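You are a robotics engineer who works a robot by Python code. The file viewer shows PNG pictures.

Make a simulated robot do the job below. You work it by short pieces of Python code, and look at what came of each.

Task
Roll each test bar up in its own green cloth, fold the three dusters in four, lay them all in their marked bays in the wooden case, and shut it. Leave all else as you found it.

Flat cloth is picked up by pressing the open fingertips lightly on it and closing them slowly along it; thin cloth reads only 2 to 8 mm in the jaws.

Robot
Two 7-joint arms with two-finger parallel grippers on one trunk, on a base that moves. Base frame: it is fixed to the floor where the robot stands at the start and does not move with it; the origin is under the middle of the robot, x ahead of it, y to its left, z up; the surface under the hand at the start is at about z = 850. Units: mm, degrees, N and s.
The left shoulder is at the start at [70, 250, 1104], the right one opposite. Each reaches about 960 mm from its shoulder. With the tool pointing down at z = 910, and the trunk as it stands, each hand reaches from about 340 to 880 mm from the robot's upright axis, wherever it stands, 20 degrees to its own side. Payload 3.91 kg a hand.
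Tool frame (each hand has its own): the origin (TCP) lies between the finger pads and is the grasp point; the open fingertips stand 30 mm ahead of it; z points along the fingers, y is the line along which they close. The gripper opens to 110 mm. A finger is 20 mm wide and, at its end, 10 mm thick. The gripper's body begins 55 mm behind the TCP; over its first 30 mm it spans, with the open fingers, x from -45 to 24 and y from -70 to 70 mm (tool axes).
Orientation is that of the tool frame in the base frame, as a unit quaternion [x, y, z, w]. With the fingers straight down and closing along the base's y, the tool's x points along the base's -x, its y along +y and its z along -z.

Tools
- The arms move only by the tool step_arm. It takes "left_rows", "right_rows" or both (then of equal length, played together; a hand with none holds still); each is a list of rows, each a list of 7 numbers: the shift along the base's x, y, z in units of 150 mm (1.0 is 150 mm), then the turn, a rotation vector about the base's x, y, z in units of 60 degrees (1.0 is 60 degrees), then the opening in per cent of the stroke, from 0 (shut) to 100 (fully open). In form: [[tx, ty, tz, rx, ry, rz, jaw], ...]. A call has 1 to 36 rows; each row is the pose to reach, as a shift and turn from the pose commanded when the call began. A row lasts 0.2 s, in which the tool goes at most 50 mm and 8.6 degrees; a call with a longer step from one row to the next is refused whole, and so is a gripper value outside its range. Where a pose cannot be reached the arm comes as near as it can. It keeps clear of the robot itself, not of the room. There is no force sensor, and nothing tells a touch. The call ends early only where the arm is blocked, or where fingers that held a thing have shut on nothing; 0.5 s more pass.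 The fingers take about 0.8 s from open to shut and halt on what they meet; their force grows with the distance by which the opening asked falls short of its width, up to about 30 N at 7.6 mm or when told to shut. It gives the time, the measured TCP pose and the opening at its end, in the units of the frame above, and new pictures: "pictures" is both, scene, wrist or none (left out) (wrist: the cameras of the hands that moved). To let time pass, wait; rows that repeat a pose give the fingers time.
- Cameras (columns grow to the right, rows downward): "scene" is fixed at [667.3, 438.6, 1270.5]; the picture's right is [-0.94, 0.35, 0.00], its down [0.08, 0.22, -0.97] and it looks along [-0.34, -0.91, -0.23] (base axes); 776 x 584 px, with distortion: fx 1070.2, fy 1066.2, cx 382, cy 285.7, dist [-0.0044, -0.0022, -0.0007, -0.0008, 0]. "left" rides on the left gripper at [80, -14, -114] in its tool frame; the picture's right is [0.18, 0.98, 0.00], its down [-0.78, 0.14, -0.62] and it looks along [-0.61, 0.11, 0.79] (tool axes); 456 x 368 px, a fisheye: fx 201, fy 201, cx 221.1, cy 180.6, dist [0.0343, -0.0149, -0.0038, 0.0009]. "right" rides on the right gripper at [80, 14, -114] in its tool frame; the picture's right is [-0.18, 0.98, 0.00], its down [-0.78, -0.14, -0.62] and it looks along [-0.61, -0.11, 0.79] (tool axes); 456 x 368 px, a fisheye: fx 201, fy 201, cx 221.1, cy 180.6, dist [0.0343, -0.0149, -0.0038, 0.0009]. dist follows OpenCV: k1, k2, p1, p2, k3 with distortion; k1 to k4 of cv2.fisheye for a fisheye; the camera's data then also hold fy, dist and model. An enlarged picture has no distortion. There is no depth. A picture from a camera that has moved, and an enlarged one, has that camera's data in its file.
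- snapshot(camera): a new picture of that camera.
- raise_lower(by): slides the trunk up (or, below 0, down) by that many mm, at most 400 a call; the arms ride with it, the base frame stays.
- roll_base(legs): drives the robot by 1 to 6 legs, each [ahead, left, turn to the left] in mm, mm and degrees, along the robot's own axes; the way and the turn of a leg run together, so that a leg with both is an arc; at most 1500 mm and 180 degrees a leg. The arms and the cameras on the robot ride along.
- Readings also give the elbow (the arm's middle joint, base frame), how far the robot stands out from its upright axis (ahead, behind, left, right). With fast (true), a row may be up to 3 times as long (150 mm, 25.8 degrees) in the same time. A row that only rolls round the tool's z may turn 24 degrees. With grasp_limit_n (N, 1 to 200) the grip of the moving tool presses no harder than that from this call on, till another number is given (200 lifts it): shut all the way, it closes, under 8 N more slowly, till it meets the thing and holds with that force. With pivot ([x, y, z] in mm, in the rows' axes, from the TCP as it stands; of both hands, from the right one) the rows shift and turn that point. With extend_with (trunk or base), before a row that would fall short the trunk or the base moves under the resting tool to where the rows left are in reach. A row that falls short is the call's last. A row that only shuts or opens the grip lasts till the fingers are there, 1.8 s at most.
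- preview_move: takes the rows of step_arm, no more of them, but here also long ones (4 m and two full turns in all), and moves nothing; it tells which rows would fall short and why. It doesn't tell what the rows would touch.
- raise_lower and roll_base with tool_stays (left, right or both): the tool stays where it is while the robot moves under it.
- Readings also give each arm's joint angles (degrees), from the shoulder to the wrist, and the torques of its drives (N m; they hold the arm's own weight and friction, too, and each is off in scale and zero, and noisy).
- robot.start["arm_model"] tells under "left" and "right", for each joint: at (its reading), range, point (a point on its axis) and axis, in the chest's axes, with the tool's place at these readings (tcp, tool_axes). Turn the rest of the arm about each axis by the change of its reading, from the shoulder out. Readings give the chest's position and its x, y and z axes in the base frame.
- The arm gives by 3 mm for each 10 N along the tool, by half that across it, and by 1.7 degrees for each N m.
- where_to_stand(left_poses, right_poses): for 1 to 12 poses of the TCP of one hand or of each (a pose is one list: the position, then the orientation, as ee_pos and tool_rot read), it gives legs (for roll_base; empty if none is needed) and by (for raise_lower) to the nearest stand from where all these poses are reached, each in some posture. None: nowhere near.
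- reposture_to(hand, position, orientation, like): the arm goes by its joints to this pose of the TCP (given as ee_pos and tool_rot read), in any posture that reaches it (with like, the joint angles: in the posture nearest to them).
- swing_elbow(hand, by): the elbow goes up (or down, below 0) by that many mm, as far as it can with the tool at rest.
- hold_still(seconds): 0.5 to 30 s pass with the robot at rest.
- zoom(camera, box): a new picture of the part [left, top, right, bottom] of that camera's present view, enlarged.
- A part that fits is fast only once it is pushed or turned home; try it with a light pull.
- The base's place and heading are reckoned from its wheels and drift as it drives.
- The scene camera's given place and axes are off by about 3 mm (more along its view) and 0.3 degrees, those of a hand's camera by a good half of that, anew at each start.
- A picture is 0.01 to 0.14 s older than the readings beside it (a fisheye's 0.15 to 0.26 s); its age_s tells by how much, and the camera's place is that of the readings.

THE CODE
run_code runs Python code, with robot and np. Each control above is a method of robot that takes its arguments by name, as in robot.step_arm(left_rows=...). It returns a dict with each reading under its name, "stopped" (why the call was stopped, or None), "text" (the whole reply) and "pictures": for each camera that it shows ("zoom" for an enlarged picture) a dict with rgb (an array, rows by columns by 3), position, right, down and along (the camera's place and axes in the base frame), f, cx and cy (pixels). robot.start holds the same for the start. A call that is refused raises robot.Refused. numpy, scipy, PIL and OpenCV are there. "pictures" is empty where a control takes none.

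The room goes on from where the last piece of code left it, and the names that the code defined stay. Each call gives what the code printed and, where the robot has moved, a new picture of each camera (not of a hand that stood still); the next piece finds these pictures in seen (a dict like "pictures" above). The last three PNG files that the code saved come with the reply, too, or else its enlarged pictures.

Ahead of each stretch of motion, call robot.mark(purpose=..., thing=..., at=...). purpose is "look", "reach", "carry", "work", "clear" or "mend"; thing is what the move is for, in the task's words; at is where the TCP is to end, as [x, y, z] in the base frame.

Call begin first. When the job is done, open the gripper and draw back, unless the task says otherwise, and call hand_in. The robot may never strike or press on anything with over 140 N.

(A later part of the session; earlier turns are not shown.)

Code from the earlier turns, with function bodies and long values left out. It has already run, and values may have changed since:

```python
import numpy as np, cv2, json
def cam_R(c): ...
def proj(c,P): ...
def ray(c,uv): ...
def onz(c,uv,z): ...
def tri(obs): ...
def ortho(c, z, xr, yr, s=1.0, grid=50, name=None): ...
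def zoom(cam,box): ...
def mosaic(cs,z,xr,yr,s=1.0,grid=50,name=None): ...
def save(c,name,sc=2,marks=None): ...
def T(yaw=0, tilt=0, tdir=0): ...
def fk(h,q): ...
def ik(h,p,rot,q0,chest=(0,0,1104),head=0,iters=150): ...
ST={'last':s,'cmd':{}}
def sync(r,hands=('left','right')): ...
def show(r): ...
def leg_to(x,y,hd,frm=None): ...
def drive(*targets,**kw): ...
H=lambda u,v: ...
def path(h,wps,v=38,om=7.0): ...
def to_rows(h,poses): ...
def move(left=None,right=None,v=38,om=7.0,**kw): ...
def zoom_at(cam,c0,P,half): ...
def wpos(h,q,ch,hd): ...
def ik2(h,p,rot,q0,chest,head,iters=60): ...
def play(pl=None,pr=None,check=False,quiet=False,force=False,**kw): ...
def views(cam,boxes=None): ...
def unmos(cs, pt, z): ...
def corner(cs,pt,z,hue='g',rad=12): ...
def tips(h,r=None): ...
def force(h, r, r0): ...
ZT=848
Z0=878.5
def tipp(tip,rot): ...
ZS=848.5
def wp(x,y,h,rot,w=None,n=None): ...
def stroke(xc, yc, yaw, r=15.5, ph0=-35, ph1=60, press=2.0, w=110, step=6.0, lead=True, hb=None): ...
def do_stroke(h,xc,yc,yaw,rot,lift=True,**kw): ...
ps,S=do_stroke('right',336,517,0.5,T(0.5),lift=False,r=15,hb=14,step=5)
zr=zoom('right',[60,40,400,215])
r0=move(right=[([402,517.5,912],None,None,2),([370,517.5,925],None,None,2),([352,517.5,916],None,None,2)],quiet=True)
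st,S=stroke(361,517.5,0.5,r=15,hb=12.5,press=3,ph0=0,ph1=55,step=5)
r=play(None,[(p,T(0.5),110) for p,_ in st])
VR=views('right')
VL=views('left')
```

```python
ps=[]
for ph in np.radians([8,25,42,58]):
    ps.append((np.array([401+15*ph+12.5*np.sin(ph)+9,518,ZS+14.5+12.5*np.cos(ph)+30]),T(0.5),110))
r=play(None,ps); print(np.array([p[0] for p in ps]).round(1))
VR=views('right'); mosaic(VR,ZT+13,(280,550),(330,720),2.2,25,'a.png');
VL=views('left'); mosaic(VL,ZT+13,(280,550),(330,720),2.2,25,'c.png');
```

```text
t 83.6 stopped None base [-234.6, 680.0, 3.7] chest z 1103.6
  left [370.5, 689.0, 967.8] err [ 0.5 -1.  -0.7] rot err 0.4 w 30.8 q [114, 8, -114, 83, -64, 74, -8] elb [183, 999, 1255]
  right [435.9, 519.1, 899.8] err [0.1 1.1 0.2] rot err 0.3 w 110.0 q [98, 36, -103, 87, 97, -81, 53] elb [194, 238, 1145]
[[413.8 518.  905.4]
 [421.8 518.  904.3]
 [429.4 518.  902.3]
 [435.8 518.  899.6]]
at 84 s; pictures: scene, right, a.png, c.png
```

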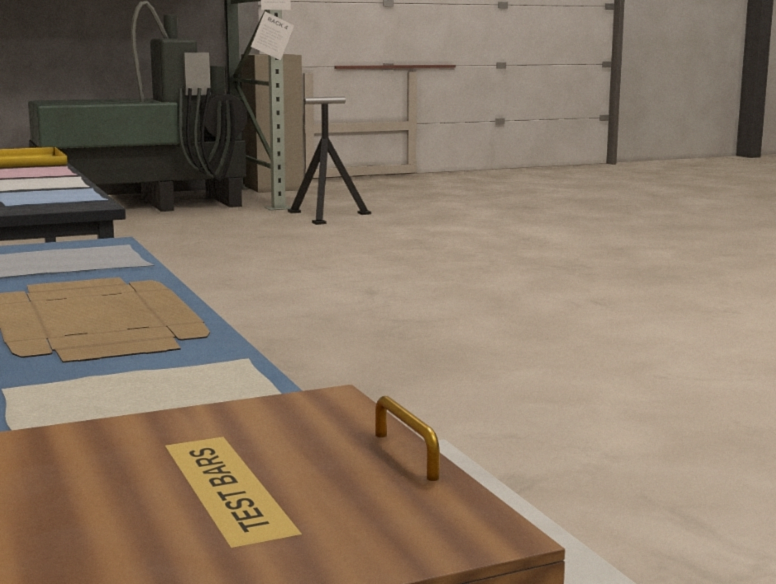

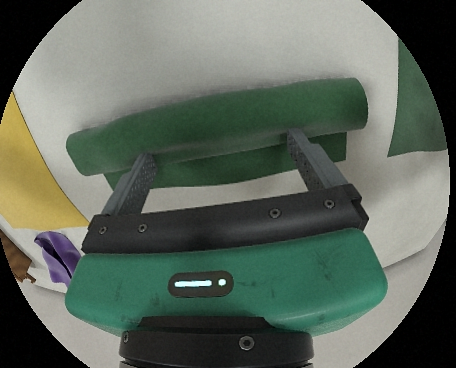

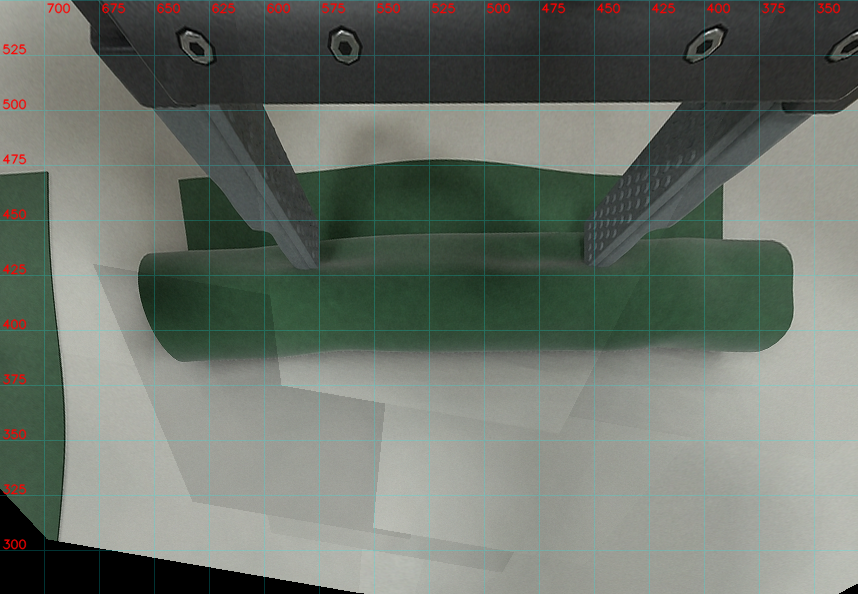

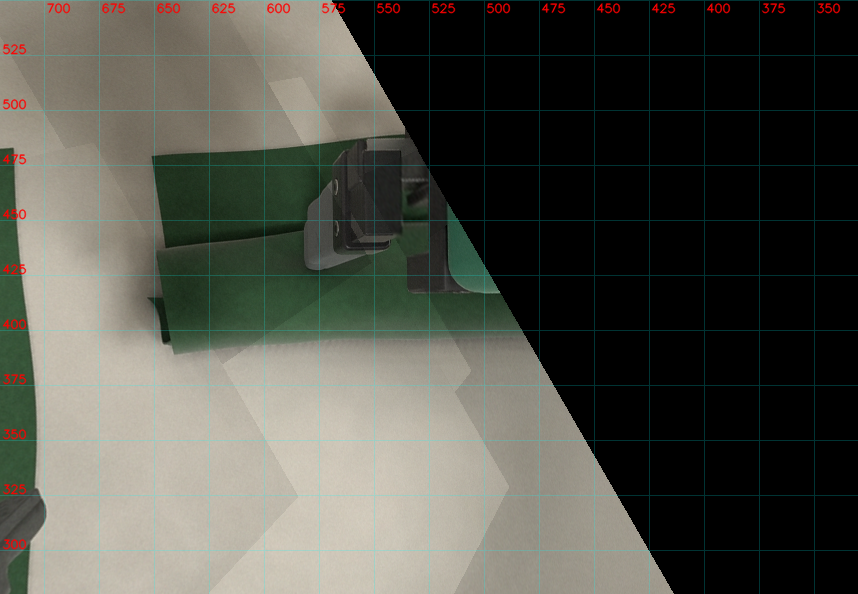

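```python
def restroke(h,xc,yc,yaw,rot,**kw):
    st,S=stroke(xc,yc,yaw,**kw); w=st[0][1]; u=np.array([np.cos(np.radians(yaw)),np.sin(np.radians(yaw)),0])
    top=max(p[2] for p,_ in st); p0=ST['cmd'][h][0]
    pre=[(np.r_[(p0+3*u)[:2],top+9],rot,w,1),(np.r_[(0.5*(p0+st[0][0]))[:2],top+20],rot,w,1),(np.r_[(st[0][0]-4*u)[:2],top+12],rot,w,1),(st[0][0],rot,w,2)]
    return path(h,pre)+[(p,rot,w) for p,_ in st[1:]],S
ps,S=restroke('right',413,518,0.5,T(0.5),r=15.5,hb=14.5,press=2.5,ph0=-30,ph1=58,step=6)
r=play(None,ps); print(S)
VR=views('right'); mosaic(VR,ZT+18,(330,600),(330,720),2.2,25,'a.png');
VL=views('left'); mosaic(VL,ZT+13,(330,600),(330,720),2.2,25,'c.png');
```

```text
t 86.5 stopped None base [-234.6, 680.0, 3.7] chest z 1103.2
  left [370.3, 688.9, 967.7] err [ 0.3 -1.1 -0.8] rot err 0.4 w 30.8 q [114, 8, -114, 83, -64, 74, -8] elb [183, 999, 1255]
  right [474.4, 519.5, 900.3] err [-0.4  1.   0.4] rot err 0.3 w 110.0 q [97, 32, -103, 78, 98, -82, 47] elb [207, 262, 1141]
41.80629099720265
at 86 s; pictures: scene, right, a.png, c.png
```

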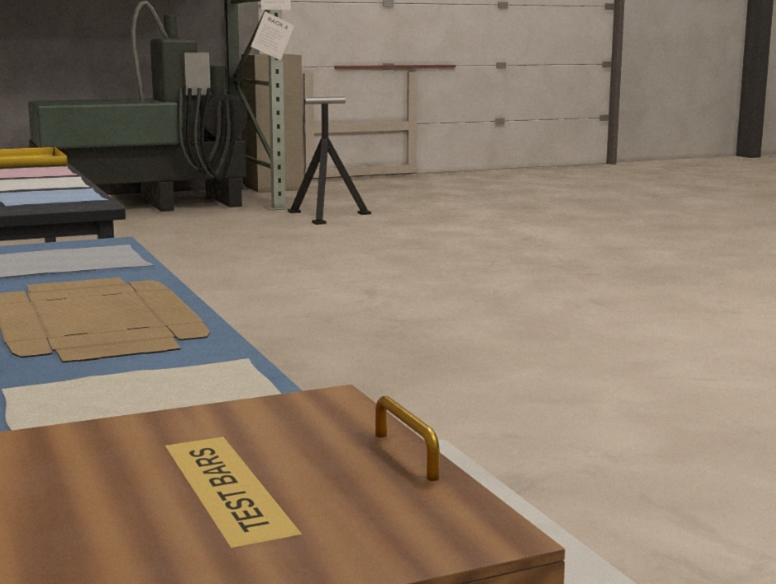

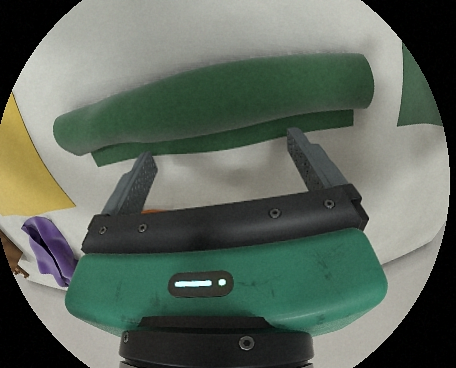

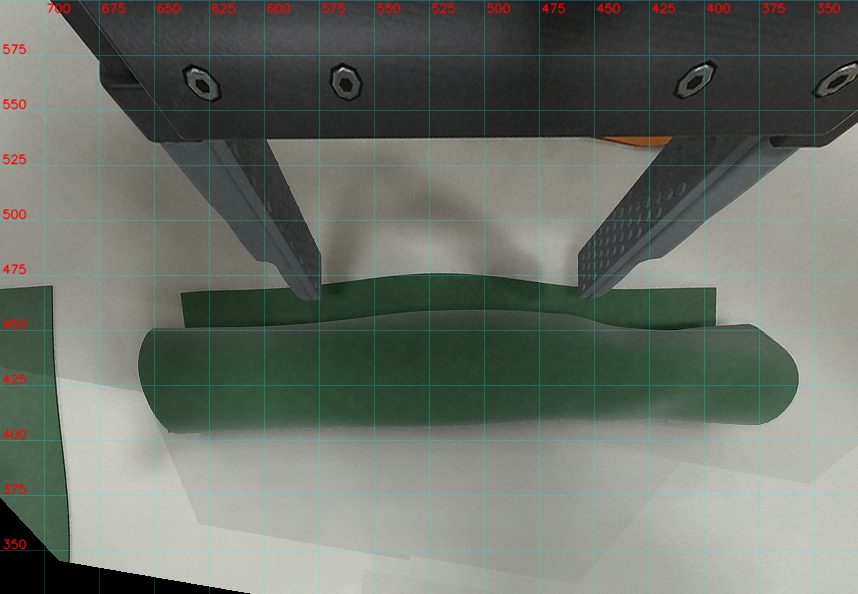

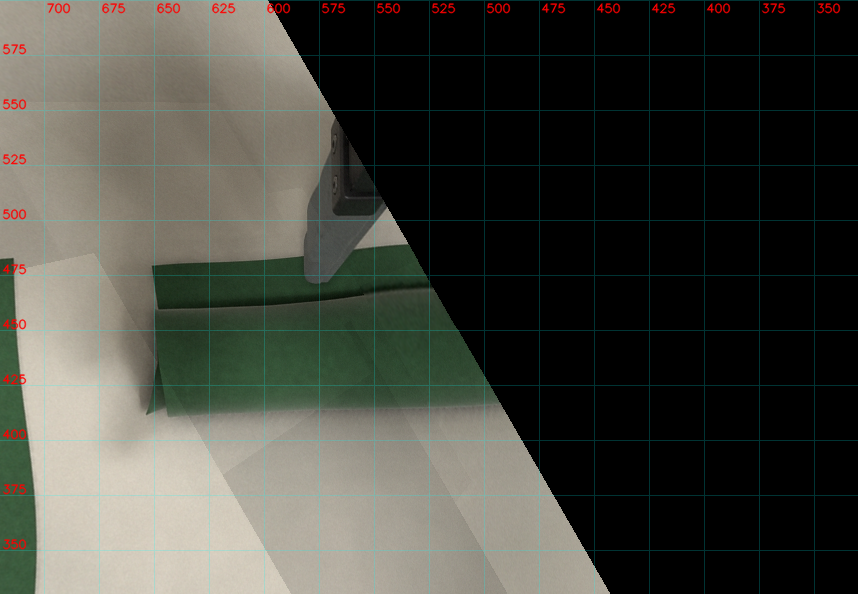

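```python
def flatstroke(h,x0,x1,yc,yaw,rot,z,drop=5,step=11,w=110):
    u=np.array([np.cos(np.radians(yaw)),np.sin(np.radians(yaw)),0]); p0=ST['cmd'][h][0]
    a=np.array([x0,yc,z]); n=int(np.ceil((x1-x0)/step))
    pre=[(np.r_[(p0+2*u)[:2],max(p0[2],z+12)],rot,w,1),(np.r_[(0.5*(p0+a))[:2],z+26],rot,w,1),(a+[-4,0,16],rot,w,1),(a,rot,w,2)]
    ps=path(h,pre)
    for d in np.linspace(0,x1-x0,n+1)[1:]:
        e=max(0,(d-(x1-x0-22))/22)
        ps.append((a+u*d-[0,0,drop*e*e],rot,w))
    return ps
r0=ST['last']
ps=flatstroke('right',408,490,518,0.5,T(0.5),902)
r=play(None,ps); print(force('right',r,r0))
VR=views('right'); mosaic(VR,ZT+18,(330,600),(330,720),2.2,25,'a.png');
VL=views('left'); mosaic(VL,ZT+13,(330,600),(330,720),2.2,25,'c.png');
```

```text
t 89.4 stopped None base [-234.6, 680.0, 3.7] chest z 1103.5
  left [369.4, 689.5, 968.2] err [-0.6 -0.5 -0.3] rot err 0.4 w 30.8 q [113, 8, -114, 83, -64, 74, -8] elb [184, 999, 1254]
  right [490.5, 521.0, 906.6] err [0.5 2.3 9.6] rot err 0.3 w 110.0 q [97, 30, -104, 73, 99, -82, 45] elb [213, 275, 1144]
[-1.1 -0.5 18.8]
at 89 s; pictures: scene, right, a.png, c.png
```

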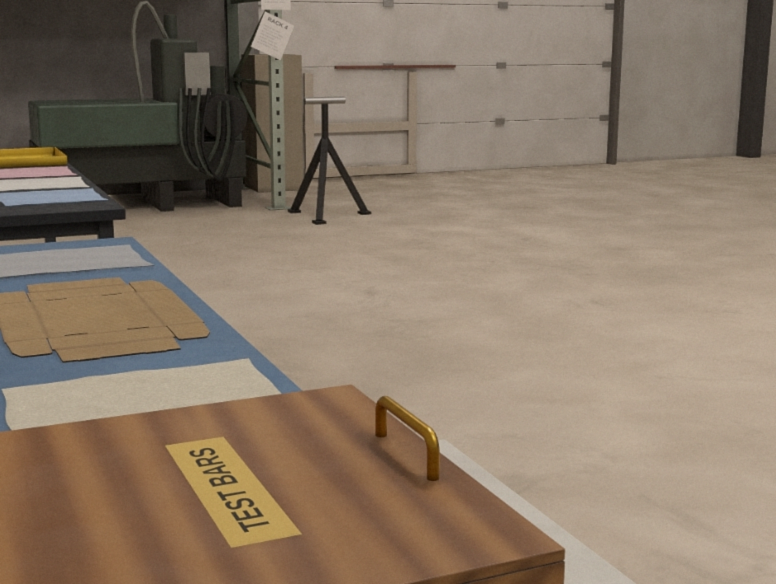

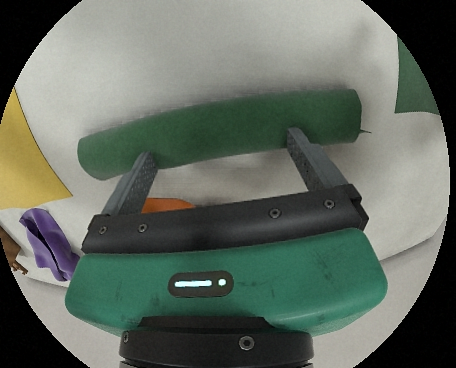

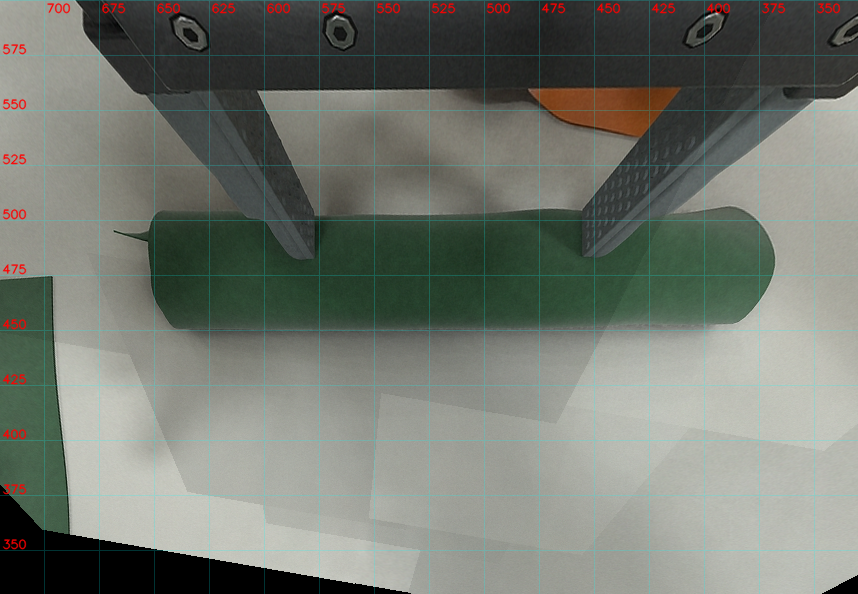

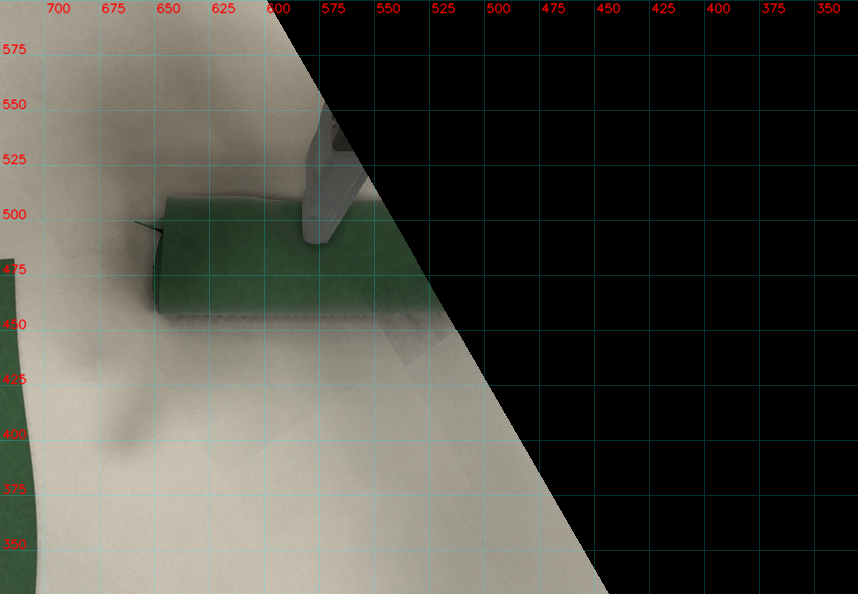

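```python
ps=[(np.array([x,519,z]),T(0.5),110) for x,z in ((494,902.5),(503,902.5),(512,901.5),(519,900),(520,906),(520,918))]
ps+=[(np.array([512,525,940]),T(0.5),110),(np.array([500,540,960]),T(0.5),110)]
r=play(None,ps)
VR=views('right'); mosaic(VR,ZT+18,(380,650),(330,720),2.2,25,'a.png');
VL=views('left'); mosaic(VL,ZT+13,(380,650),(330,720),2.2,25,'c.png');
```

```text
t 91.6 stopped None base [-234.6, 680.0, 3.7] chest z 1103.7
  left [370.7, 689.1, 967.4] err [ 0.7 -0.9 -1.1] rot err 0.3 w 30.8 q [114, 8, -114, 83, -64, 74, -8] elb [183, 999, 1255]
  right [500.4, 541.0, 960.3] err [0.4 1.  0.3] rot err 0.3 w 110.0 q [101, 27, -102, 70, 101, -87, 44] elb [218, 295, 1168]
at 92 s; pictures: scene, right, a.png, c.png
```

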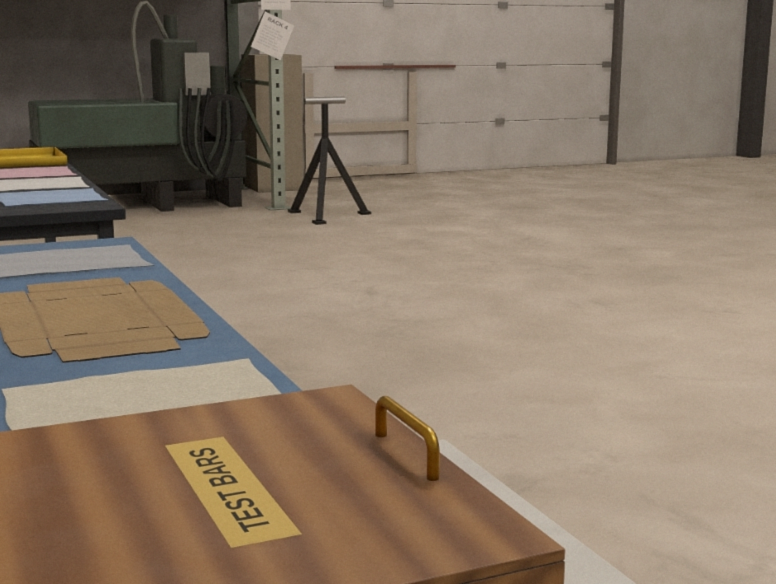

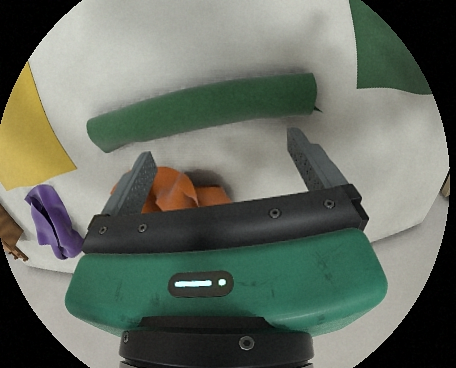

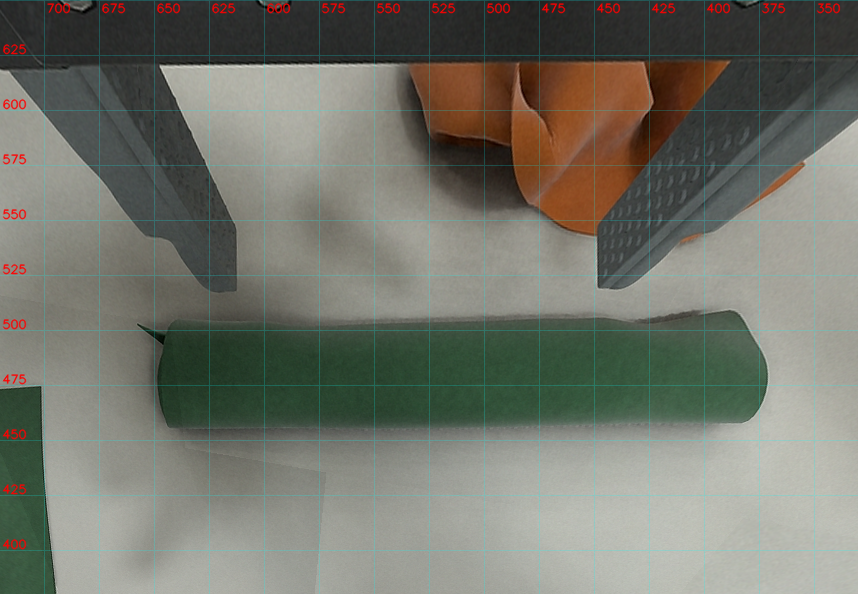

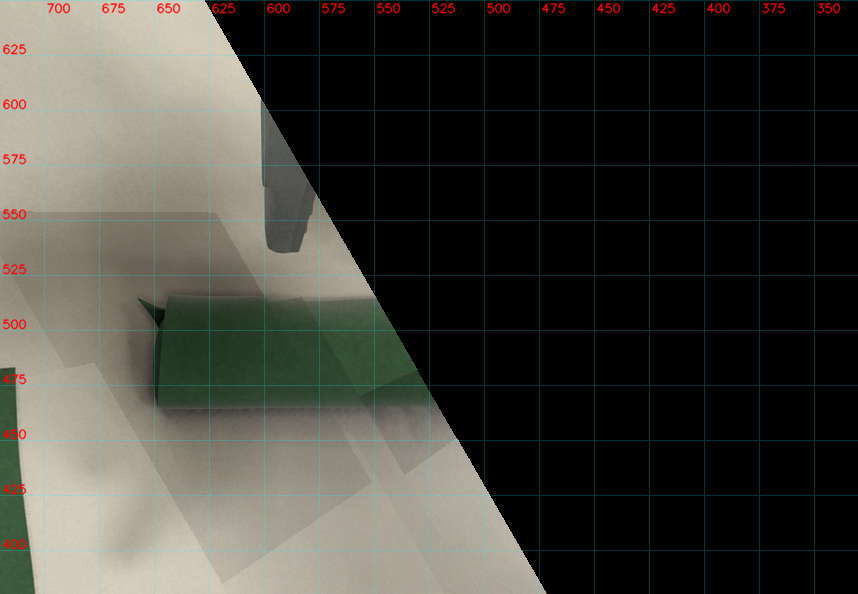

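```python
robot.mark(purpose='reach',thing='second green cloth',at=[222,735,878])
L=[([290,860,965],T(125),40,5),([221,962,918],T(135),42,5)]
Rr=[([380,620,965],T(18),70,5),([220,736,918],T(45),42,7)]
r=move(L,Rr)
VL=views('left');VR=views('right')
mosaic(VL,ZT,(150,400),(780,1040),3,25,'a.png');mosaic(VR,ZT,(150,400),(620,880),3,25,'b.png');
```

```text
t 95.2 stopped None base [-234.6, 680.0, 3.7] chest z 1102.9
  left [221.6, 961.3, 917.0] err [ 0.6 -0.7 -1. ] rot err 0.1 w 40.1 q [120, 53, -124, 124, -81, 72, 15] elb [26, 1258, 1220]
  right [220.0, 737.1, 918.1] err [0.  1.1 0.1] rot err 0.3 w 42.0 q [100, 16, -99, 110, 96, -81, 52] elb [239, 370, 1166]
at 95 s; pictures: scene, right, left, a.png, b.png
```

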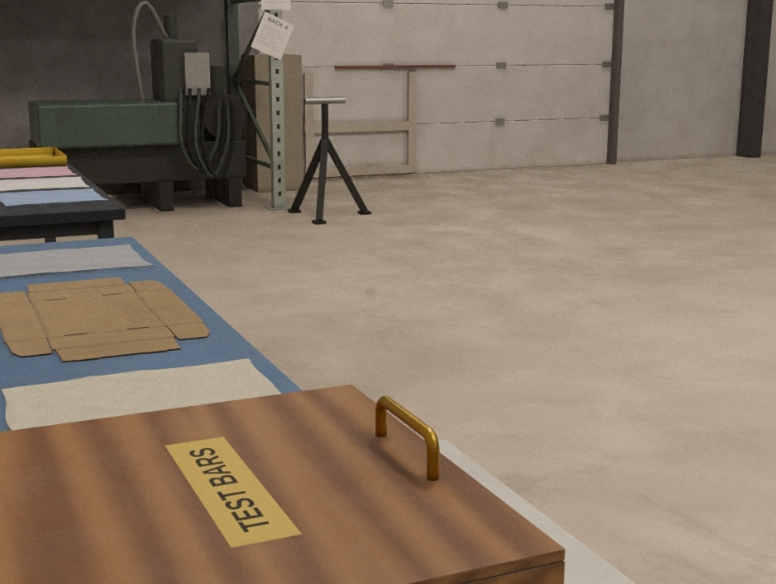

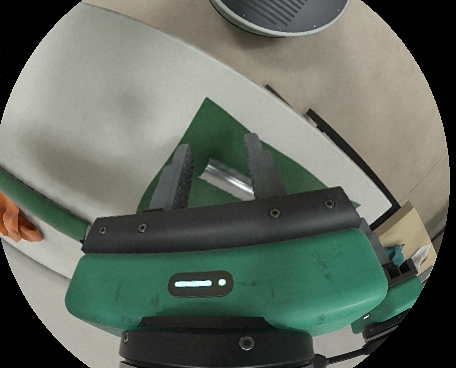

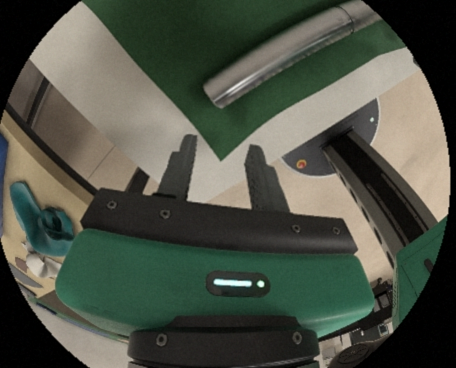

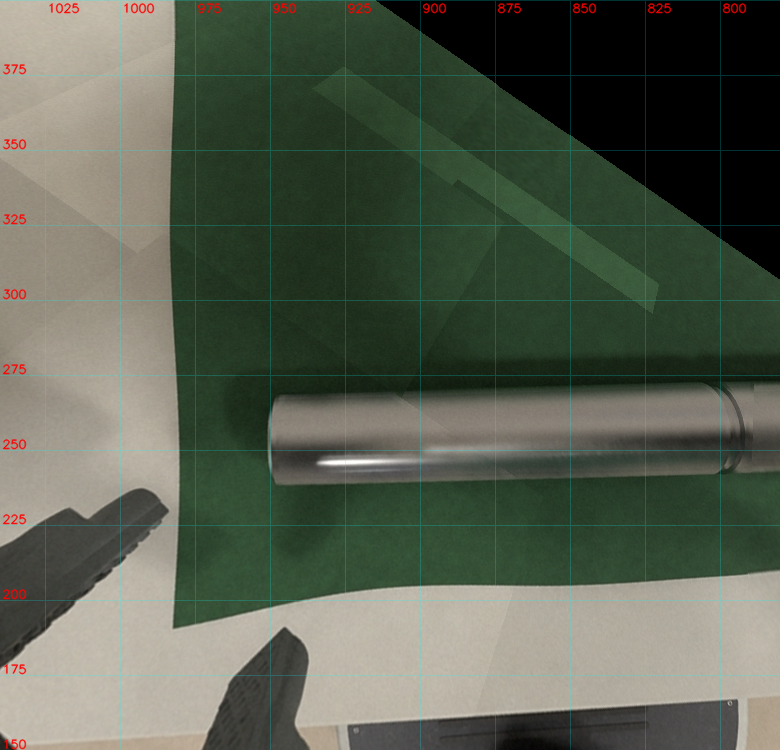

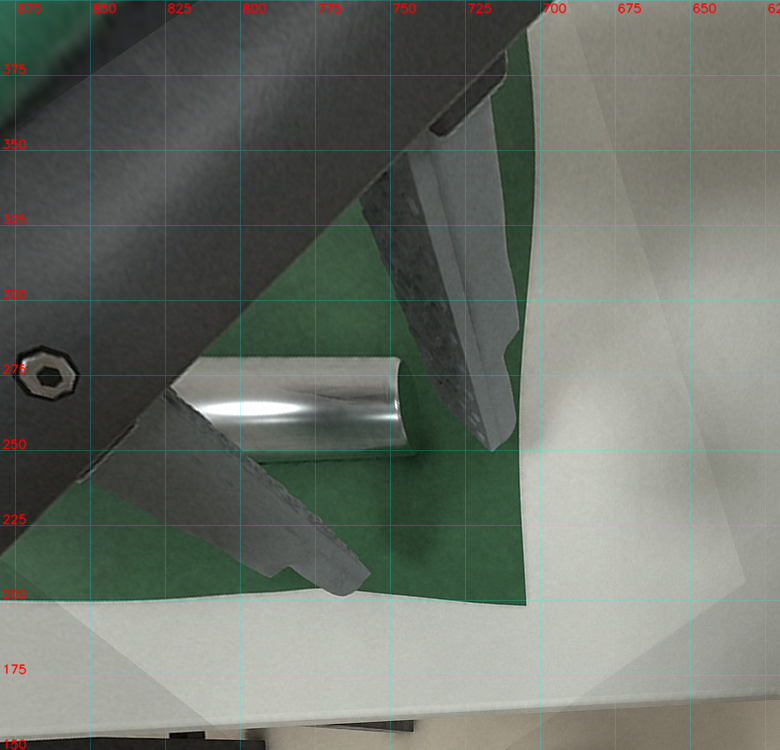

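```python
def pinch(hands,w=41,press=1.8,n=8,z=None):
    # hands: {h:(xy,rot,shift)}; tips down on the cloth, then close slowly
    z=z or {}
    a={h:[([*v[0],z.get(h,Z0)+6],v[1],w,4)] for h,v in hands.items()}
    r0=move(**a,quiet=True)
    r=move(**{h:[([*v[0],z.get(h,Z0)-press],None,w,1)] for h,v in hands.items()},quiet=True)
    zc={}
    for h,v in hands.items():
        e=r[h+'_ee_pos'][2]-ST['cmd'][h][0][2]; F=force(h,r,r0); print(h,'z',r[h+'_ee_pos'][2],'err %.1f'%e,F)
        zc[h]=ST['cmd'][h][0][2]-(2 if F[2]<2.0 and e<0.8 else 0)
    r=move(**{h:[([*v[0],zc[h]],None,w-4,1),([*(np.array(v[0])+v[2]),zc[h]],None,0,n)] for h,v in hands.items()})
    return r
r=pinch({'left':([216,962],T(141),[0,-12]),'right':([221.6,727.5],T(45),[0,12])})
zl=zoom('left',[160,90,290,200]);zr=zoom('right',[155,90,285,200])
save(np.hstack([zl['rgb'],zr['rgb']]),'a.png',1.2)
```

```text
left z 877.8 err 1.1 [-1.   0.8  5.5]
right z 878.4 err 1.7 [ 0.6 -0.4  4.8]
t 100.1 stopped None base [-234.6, 680.0, 3.7] chest z 1104.0
  left [216.4, 949.2, 878.1] err [ 0.4 -0.8  1.4] rot err 0.4 w 2.1 q [114, 51, -124, 124, -87, 69, 26] elb [45, 1252, 1199]
  right [221.2, 740.0, 878.5] err [-0.4  0.5  1.8] rot err 0.4 w 1.3 q [97, 15, -102, 109, 93, -78, 52] elb [243, 377, 1145]
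at 100 s; pictures: scene, right, left, a.png
```

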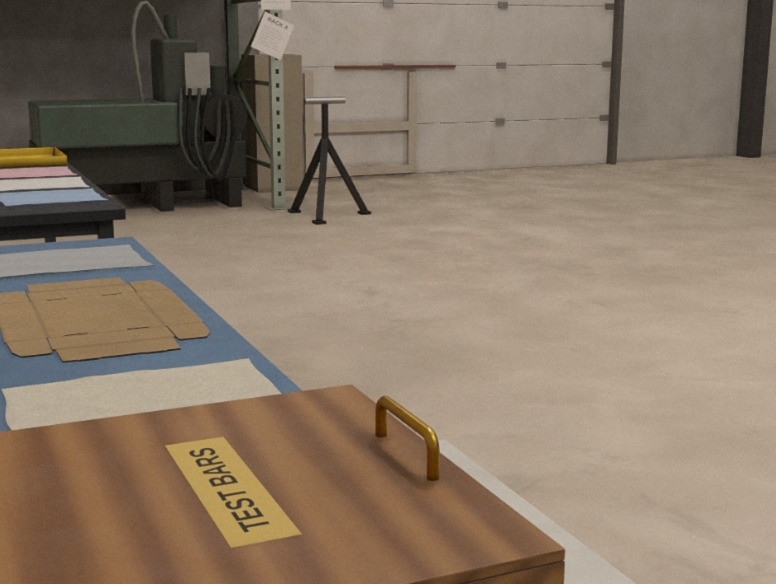

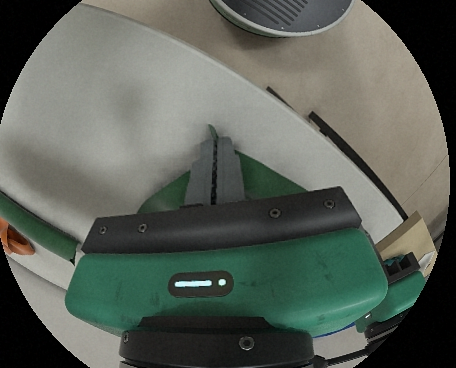

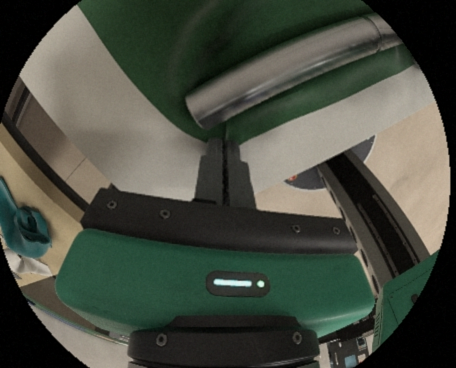

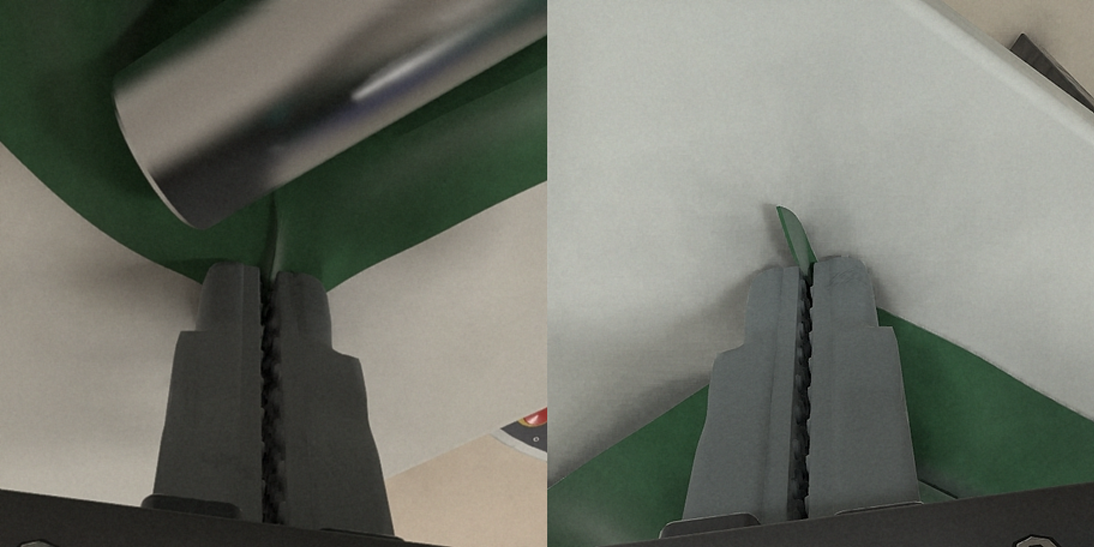

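```python
robot.mark(purpose='work',thing='second green cloth',at=[348,742,905])
prof=[(223,20,0,3),(239,37,0,4),(268,44,0,4),(298,44,8,4),(318,41,19,3),(333,31,30,3)]
L=[wp(x,951,h,T(141,t,180),0,n) for x,h,t,n in prof]
Rr=[wp(x+2,739,h,T(45,t,180),0,n) for x,h,t,n in prof]
r=move(L,Rr)
zl=zoom('left',[150,0,400,200]);zr=zoom('right',[120,70,340,220])
save(np.hstack([zl['rgb'],zr['rgb']]),'b.png',1.6)
```

```text
t 104.8 stopped None base [-234.6, 680.0, 3.7] chest z 1103.3
  left [348.0, 949.5, 905.2] err [ 0.  -1.5 -0.3] rot err 0.3 w 2.1 q [104, 32, -119, 79, -55, 96, -3] elb [147, 1151, 1182]
  right [349.7, 740.0, 905.4] err [-0.3  1.  -0.1] rot err 0.2 w 1.3 q [90, 9, -95, 67, 118, -99, 18] elb [249, 422, 1103]
at 105 s; pictures: scene, right, left, b.png
```

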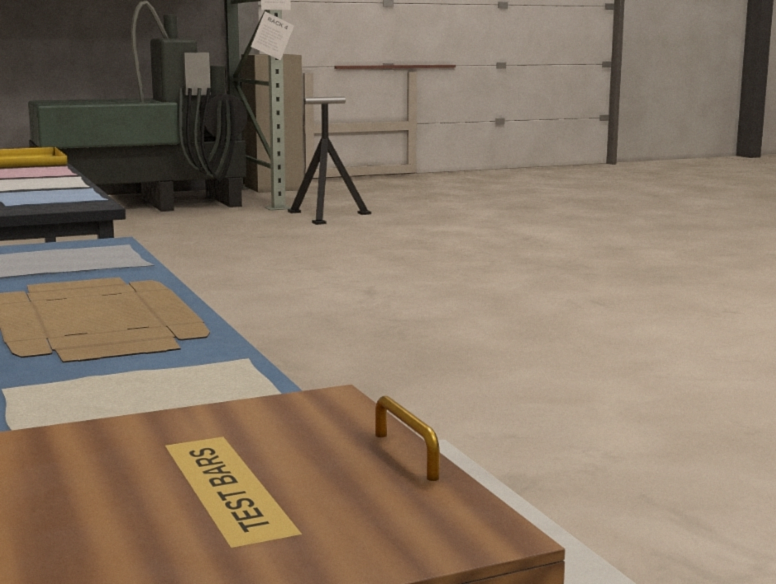

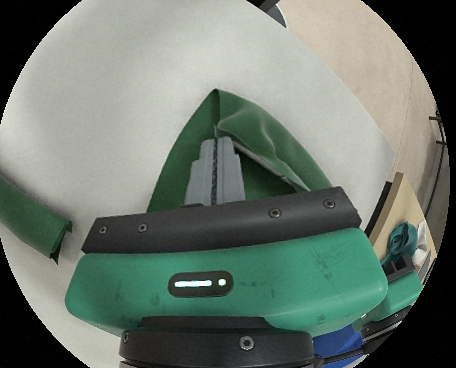

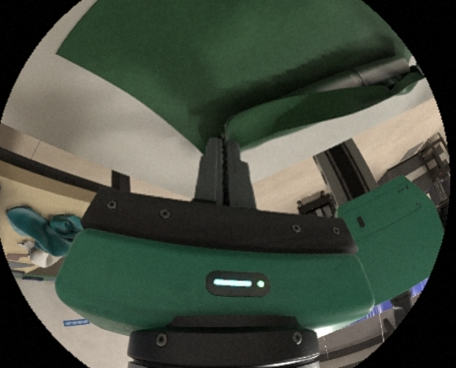

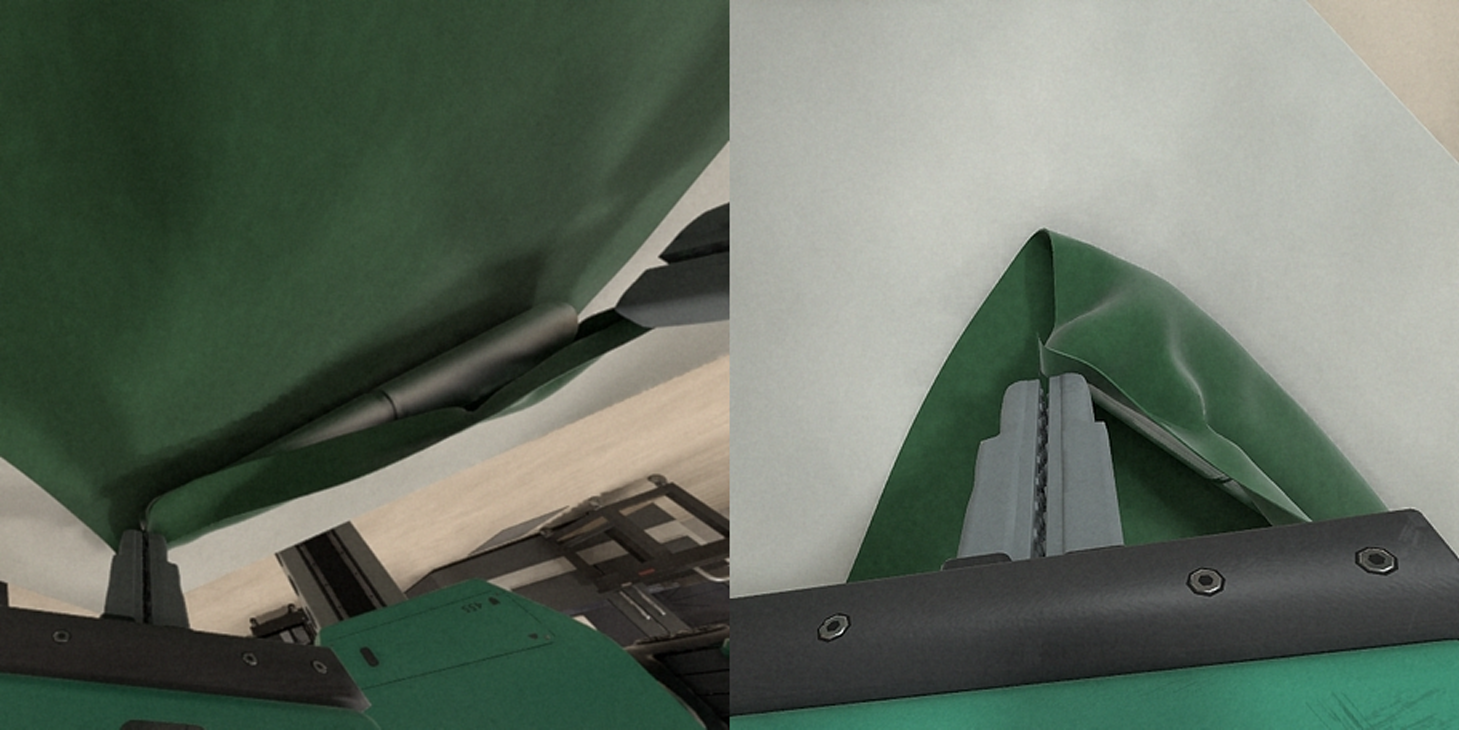

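```python
L=[wp(342,955,23,T(141,32,180),0,4)]; Rr=[wp(344,735,23,T(45,32,180),0,4)]
r=move(L,Rr)
zl=zoom('left',[150,0,400,200]);zr=zoom('right',[120,70,340,220])
save(np.hstack([zl['rgb'],zr['rgb']]),'b.png',1.6)
```

```text
t 106.6 stopped None base [-234.6, 680.0, 3.7] chest z 1103.3
  left [358.3, 953.5, 896.3] err [ 0.4 -1.5 -0.6] rot err 0.2 w 2.1 q [103, 30, -119, 74, -55, 98, -5] elb [155, 1141, 1172]
  right [359.9, 736.6, 896.8] err [ 0.   1.6 -0.1] rot err 0.3 w 1.3 q [89, 8, -95, 64, 119, -101, 16] elb [250, 428, 1094]
at 107 s; pictures: scene, right, left, b.png
```

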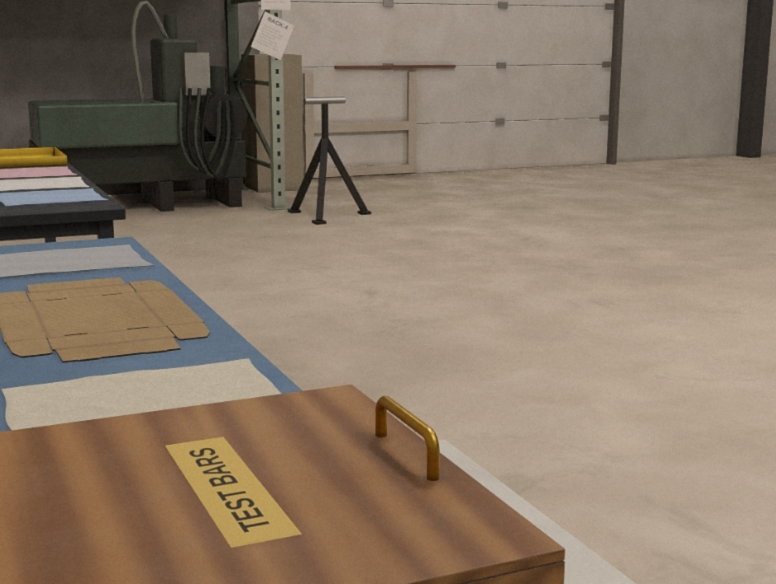

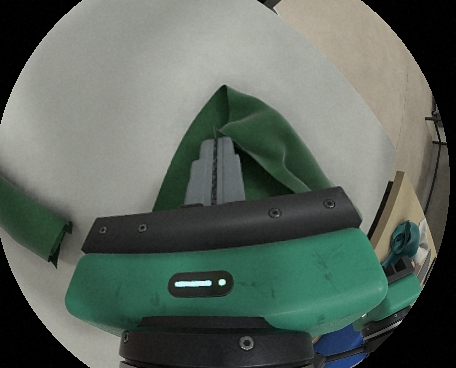

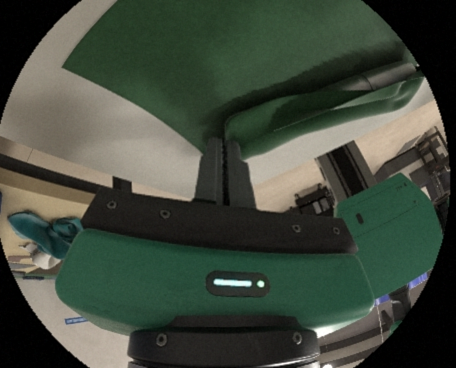

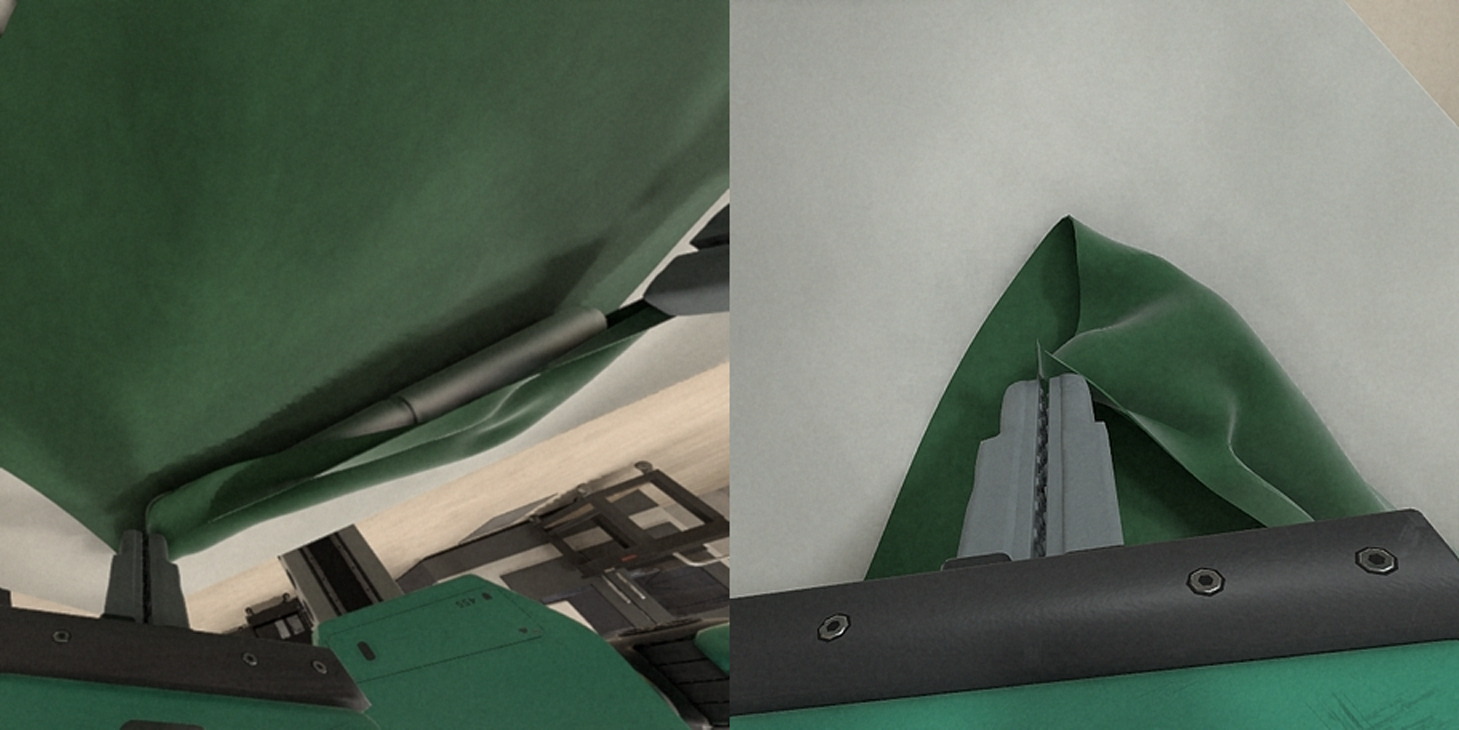

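```python
robot.mark(purpose='clear',thing='second green cloth',at=[345,850,960])
L=[wp(344,955,23,T(141,32,180),26,3),wp(368,957,48,T(145,24,180),36,3),wp(345,900,90,T(180.5,0,180),100,6)]
Rr=[wp(346,735,23,T(45,32,180),26,3),wp(370,732,48,T(47,24,180),30,3),wp(350,670,90,T(65,0,180),50,6)]
r=move(L,Rr)
VL=views('left');VR=views('right'); mosaic(VL,ZT+10,(230,510),(660,1040),2.2,25,'a.png');mosaic(VR,ZT+10,(230,540),(560,940),2.2,25,'b.png');
```

```text
t 110.3 stopped None base [-234.6, 680.0, 3.7] chest z 1102.8
  left [345.6, 898.6, 967.6] err [ 0.6 -1.4 -0.9] rot err 0.3 w 99.9 q [120, 34, -123, 100, -67, 72, 52] elb [105, 1163, 1265]
  right [349.7, 671.0, 968.6] err [-0.3  1.   0.1] rot err 0.3 w 49.6 q [101, 23, -96, 95, 100, -88, 9] elb [226, 320, 1173]
at 110 s; pictures: scene, right, left, a.png, b.png
```

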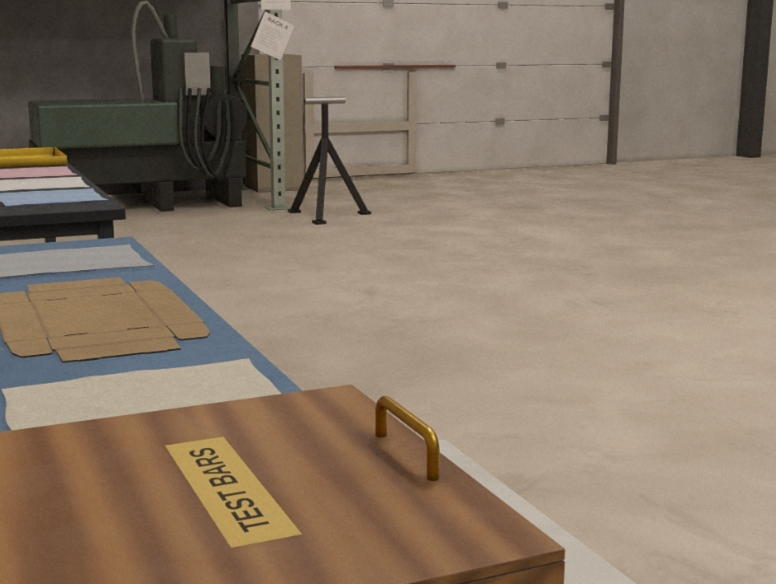

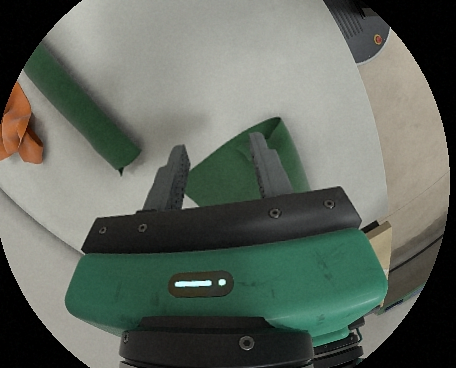

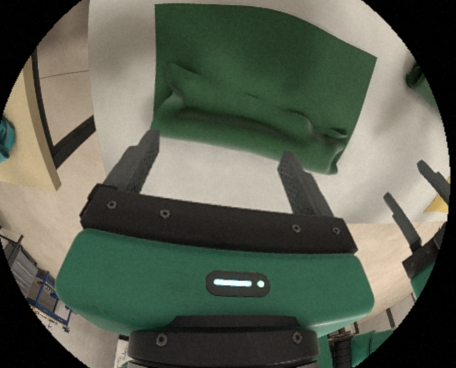

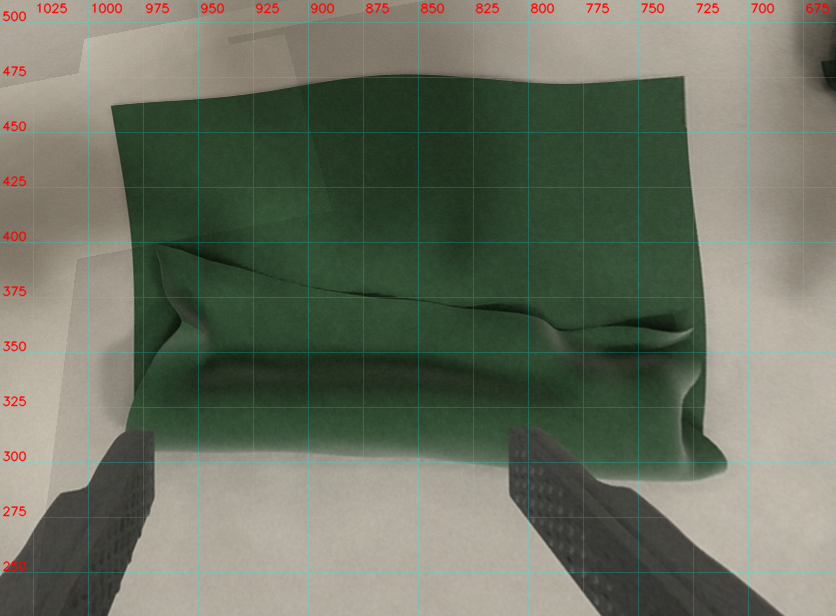

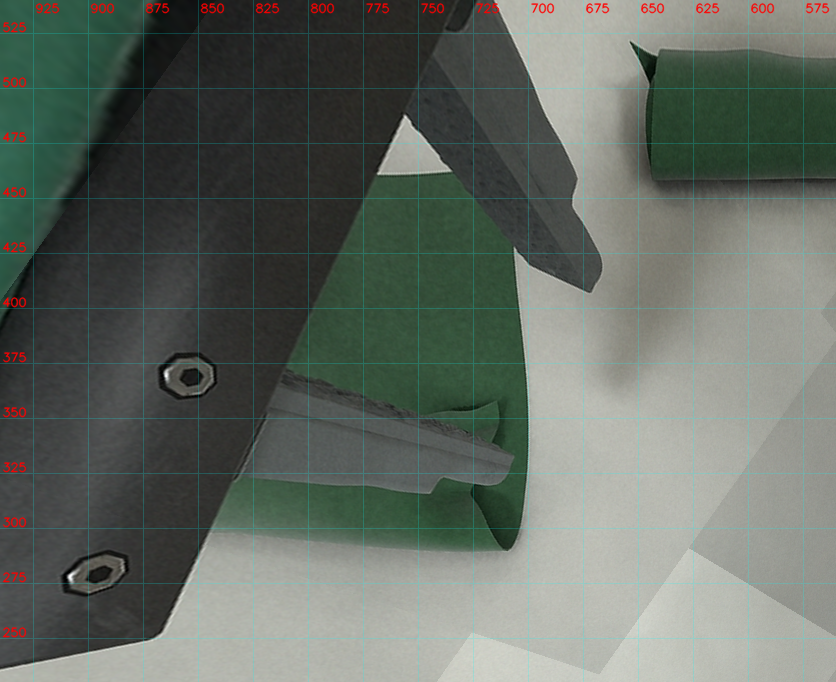

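```python
robot.mark(purpose='work',thing='second test bar in its green cloth',at=[350,850,900])
rot=T(180.5); r0=ST['last']
ps=path('left',[([343,852,922],rot,110,3),([338,850,902.5],rot,110,3)])
ps+=[(np.array([x,850,902.5]),rot,110) for x in (329,319,309,299,291,287)]
r=play(ps,None); print(force('left',r,r0))
VL=views('left');VR=views('right'); mosaic(VL,ZT+10,(230,510),(660,1040),2.2,25,'a.png')
zl=zoom('left',[60,40,400,215]); save(zl,'b.png',2)
```

```text
t 113.1 stopped None base [-234.6, 680.0, 3.7] chest z 1103.8
  left [287.2, 848.1, 906.1] err [ 0.2 -1.9  3.6] rot err 0.4 w 109.8 q [118, 30, -126, 110, -74, 64, 66] elb [125, 1142, 1257]
  right [349.4, 670.7, 968.9] err [-0.6  0.7  0.4] rot err 0.3 w 49.6 q [101, 23, -96, 95, 100, -88, 9] elb [226, 320, 1173]
[ 1.6 -1.4 10.8]
at 113 s; pictures: scene, left, a.png, b.png
```

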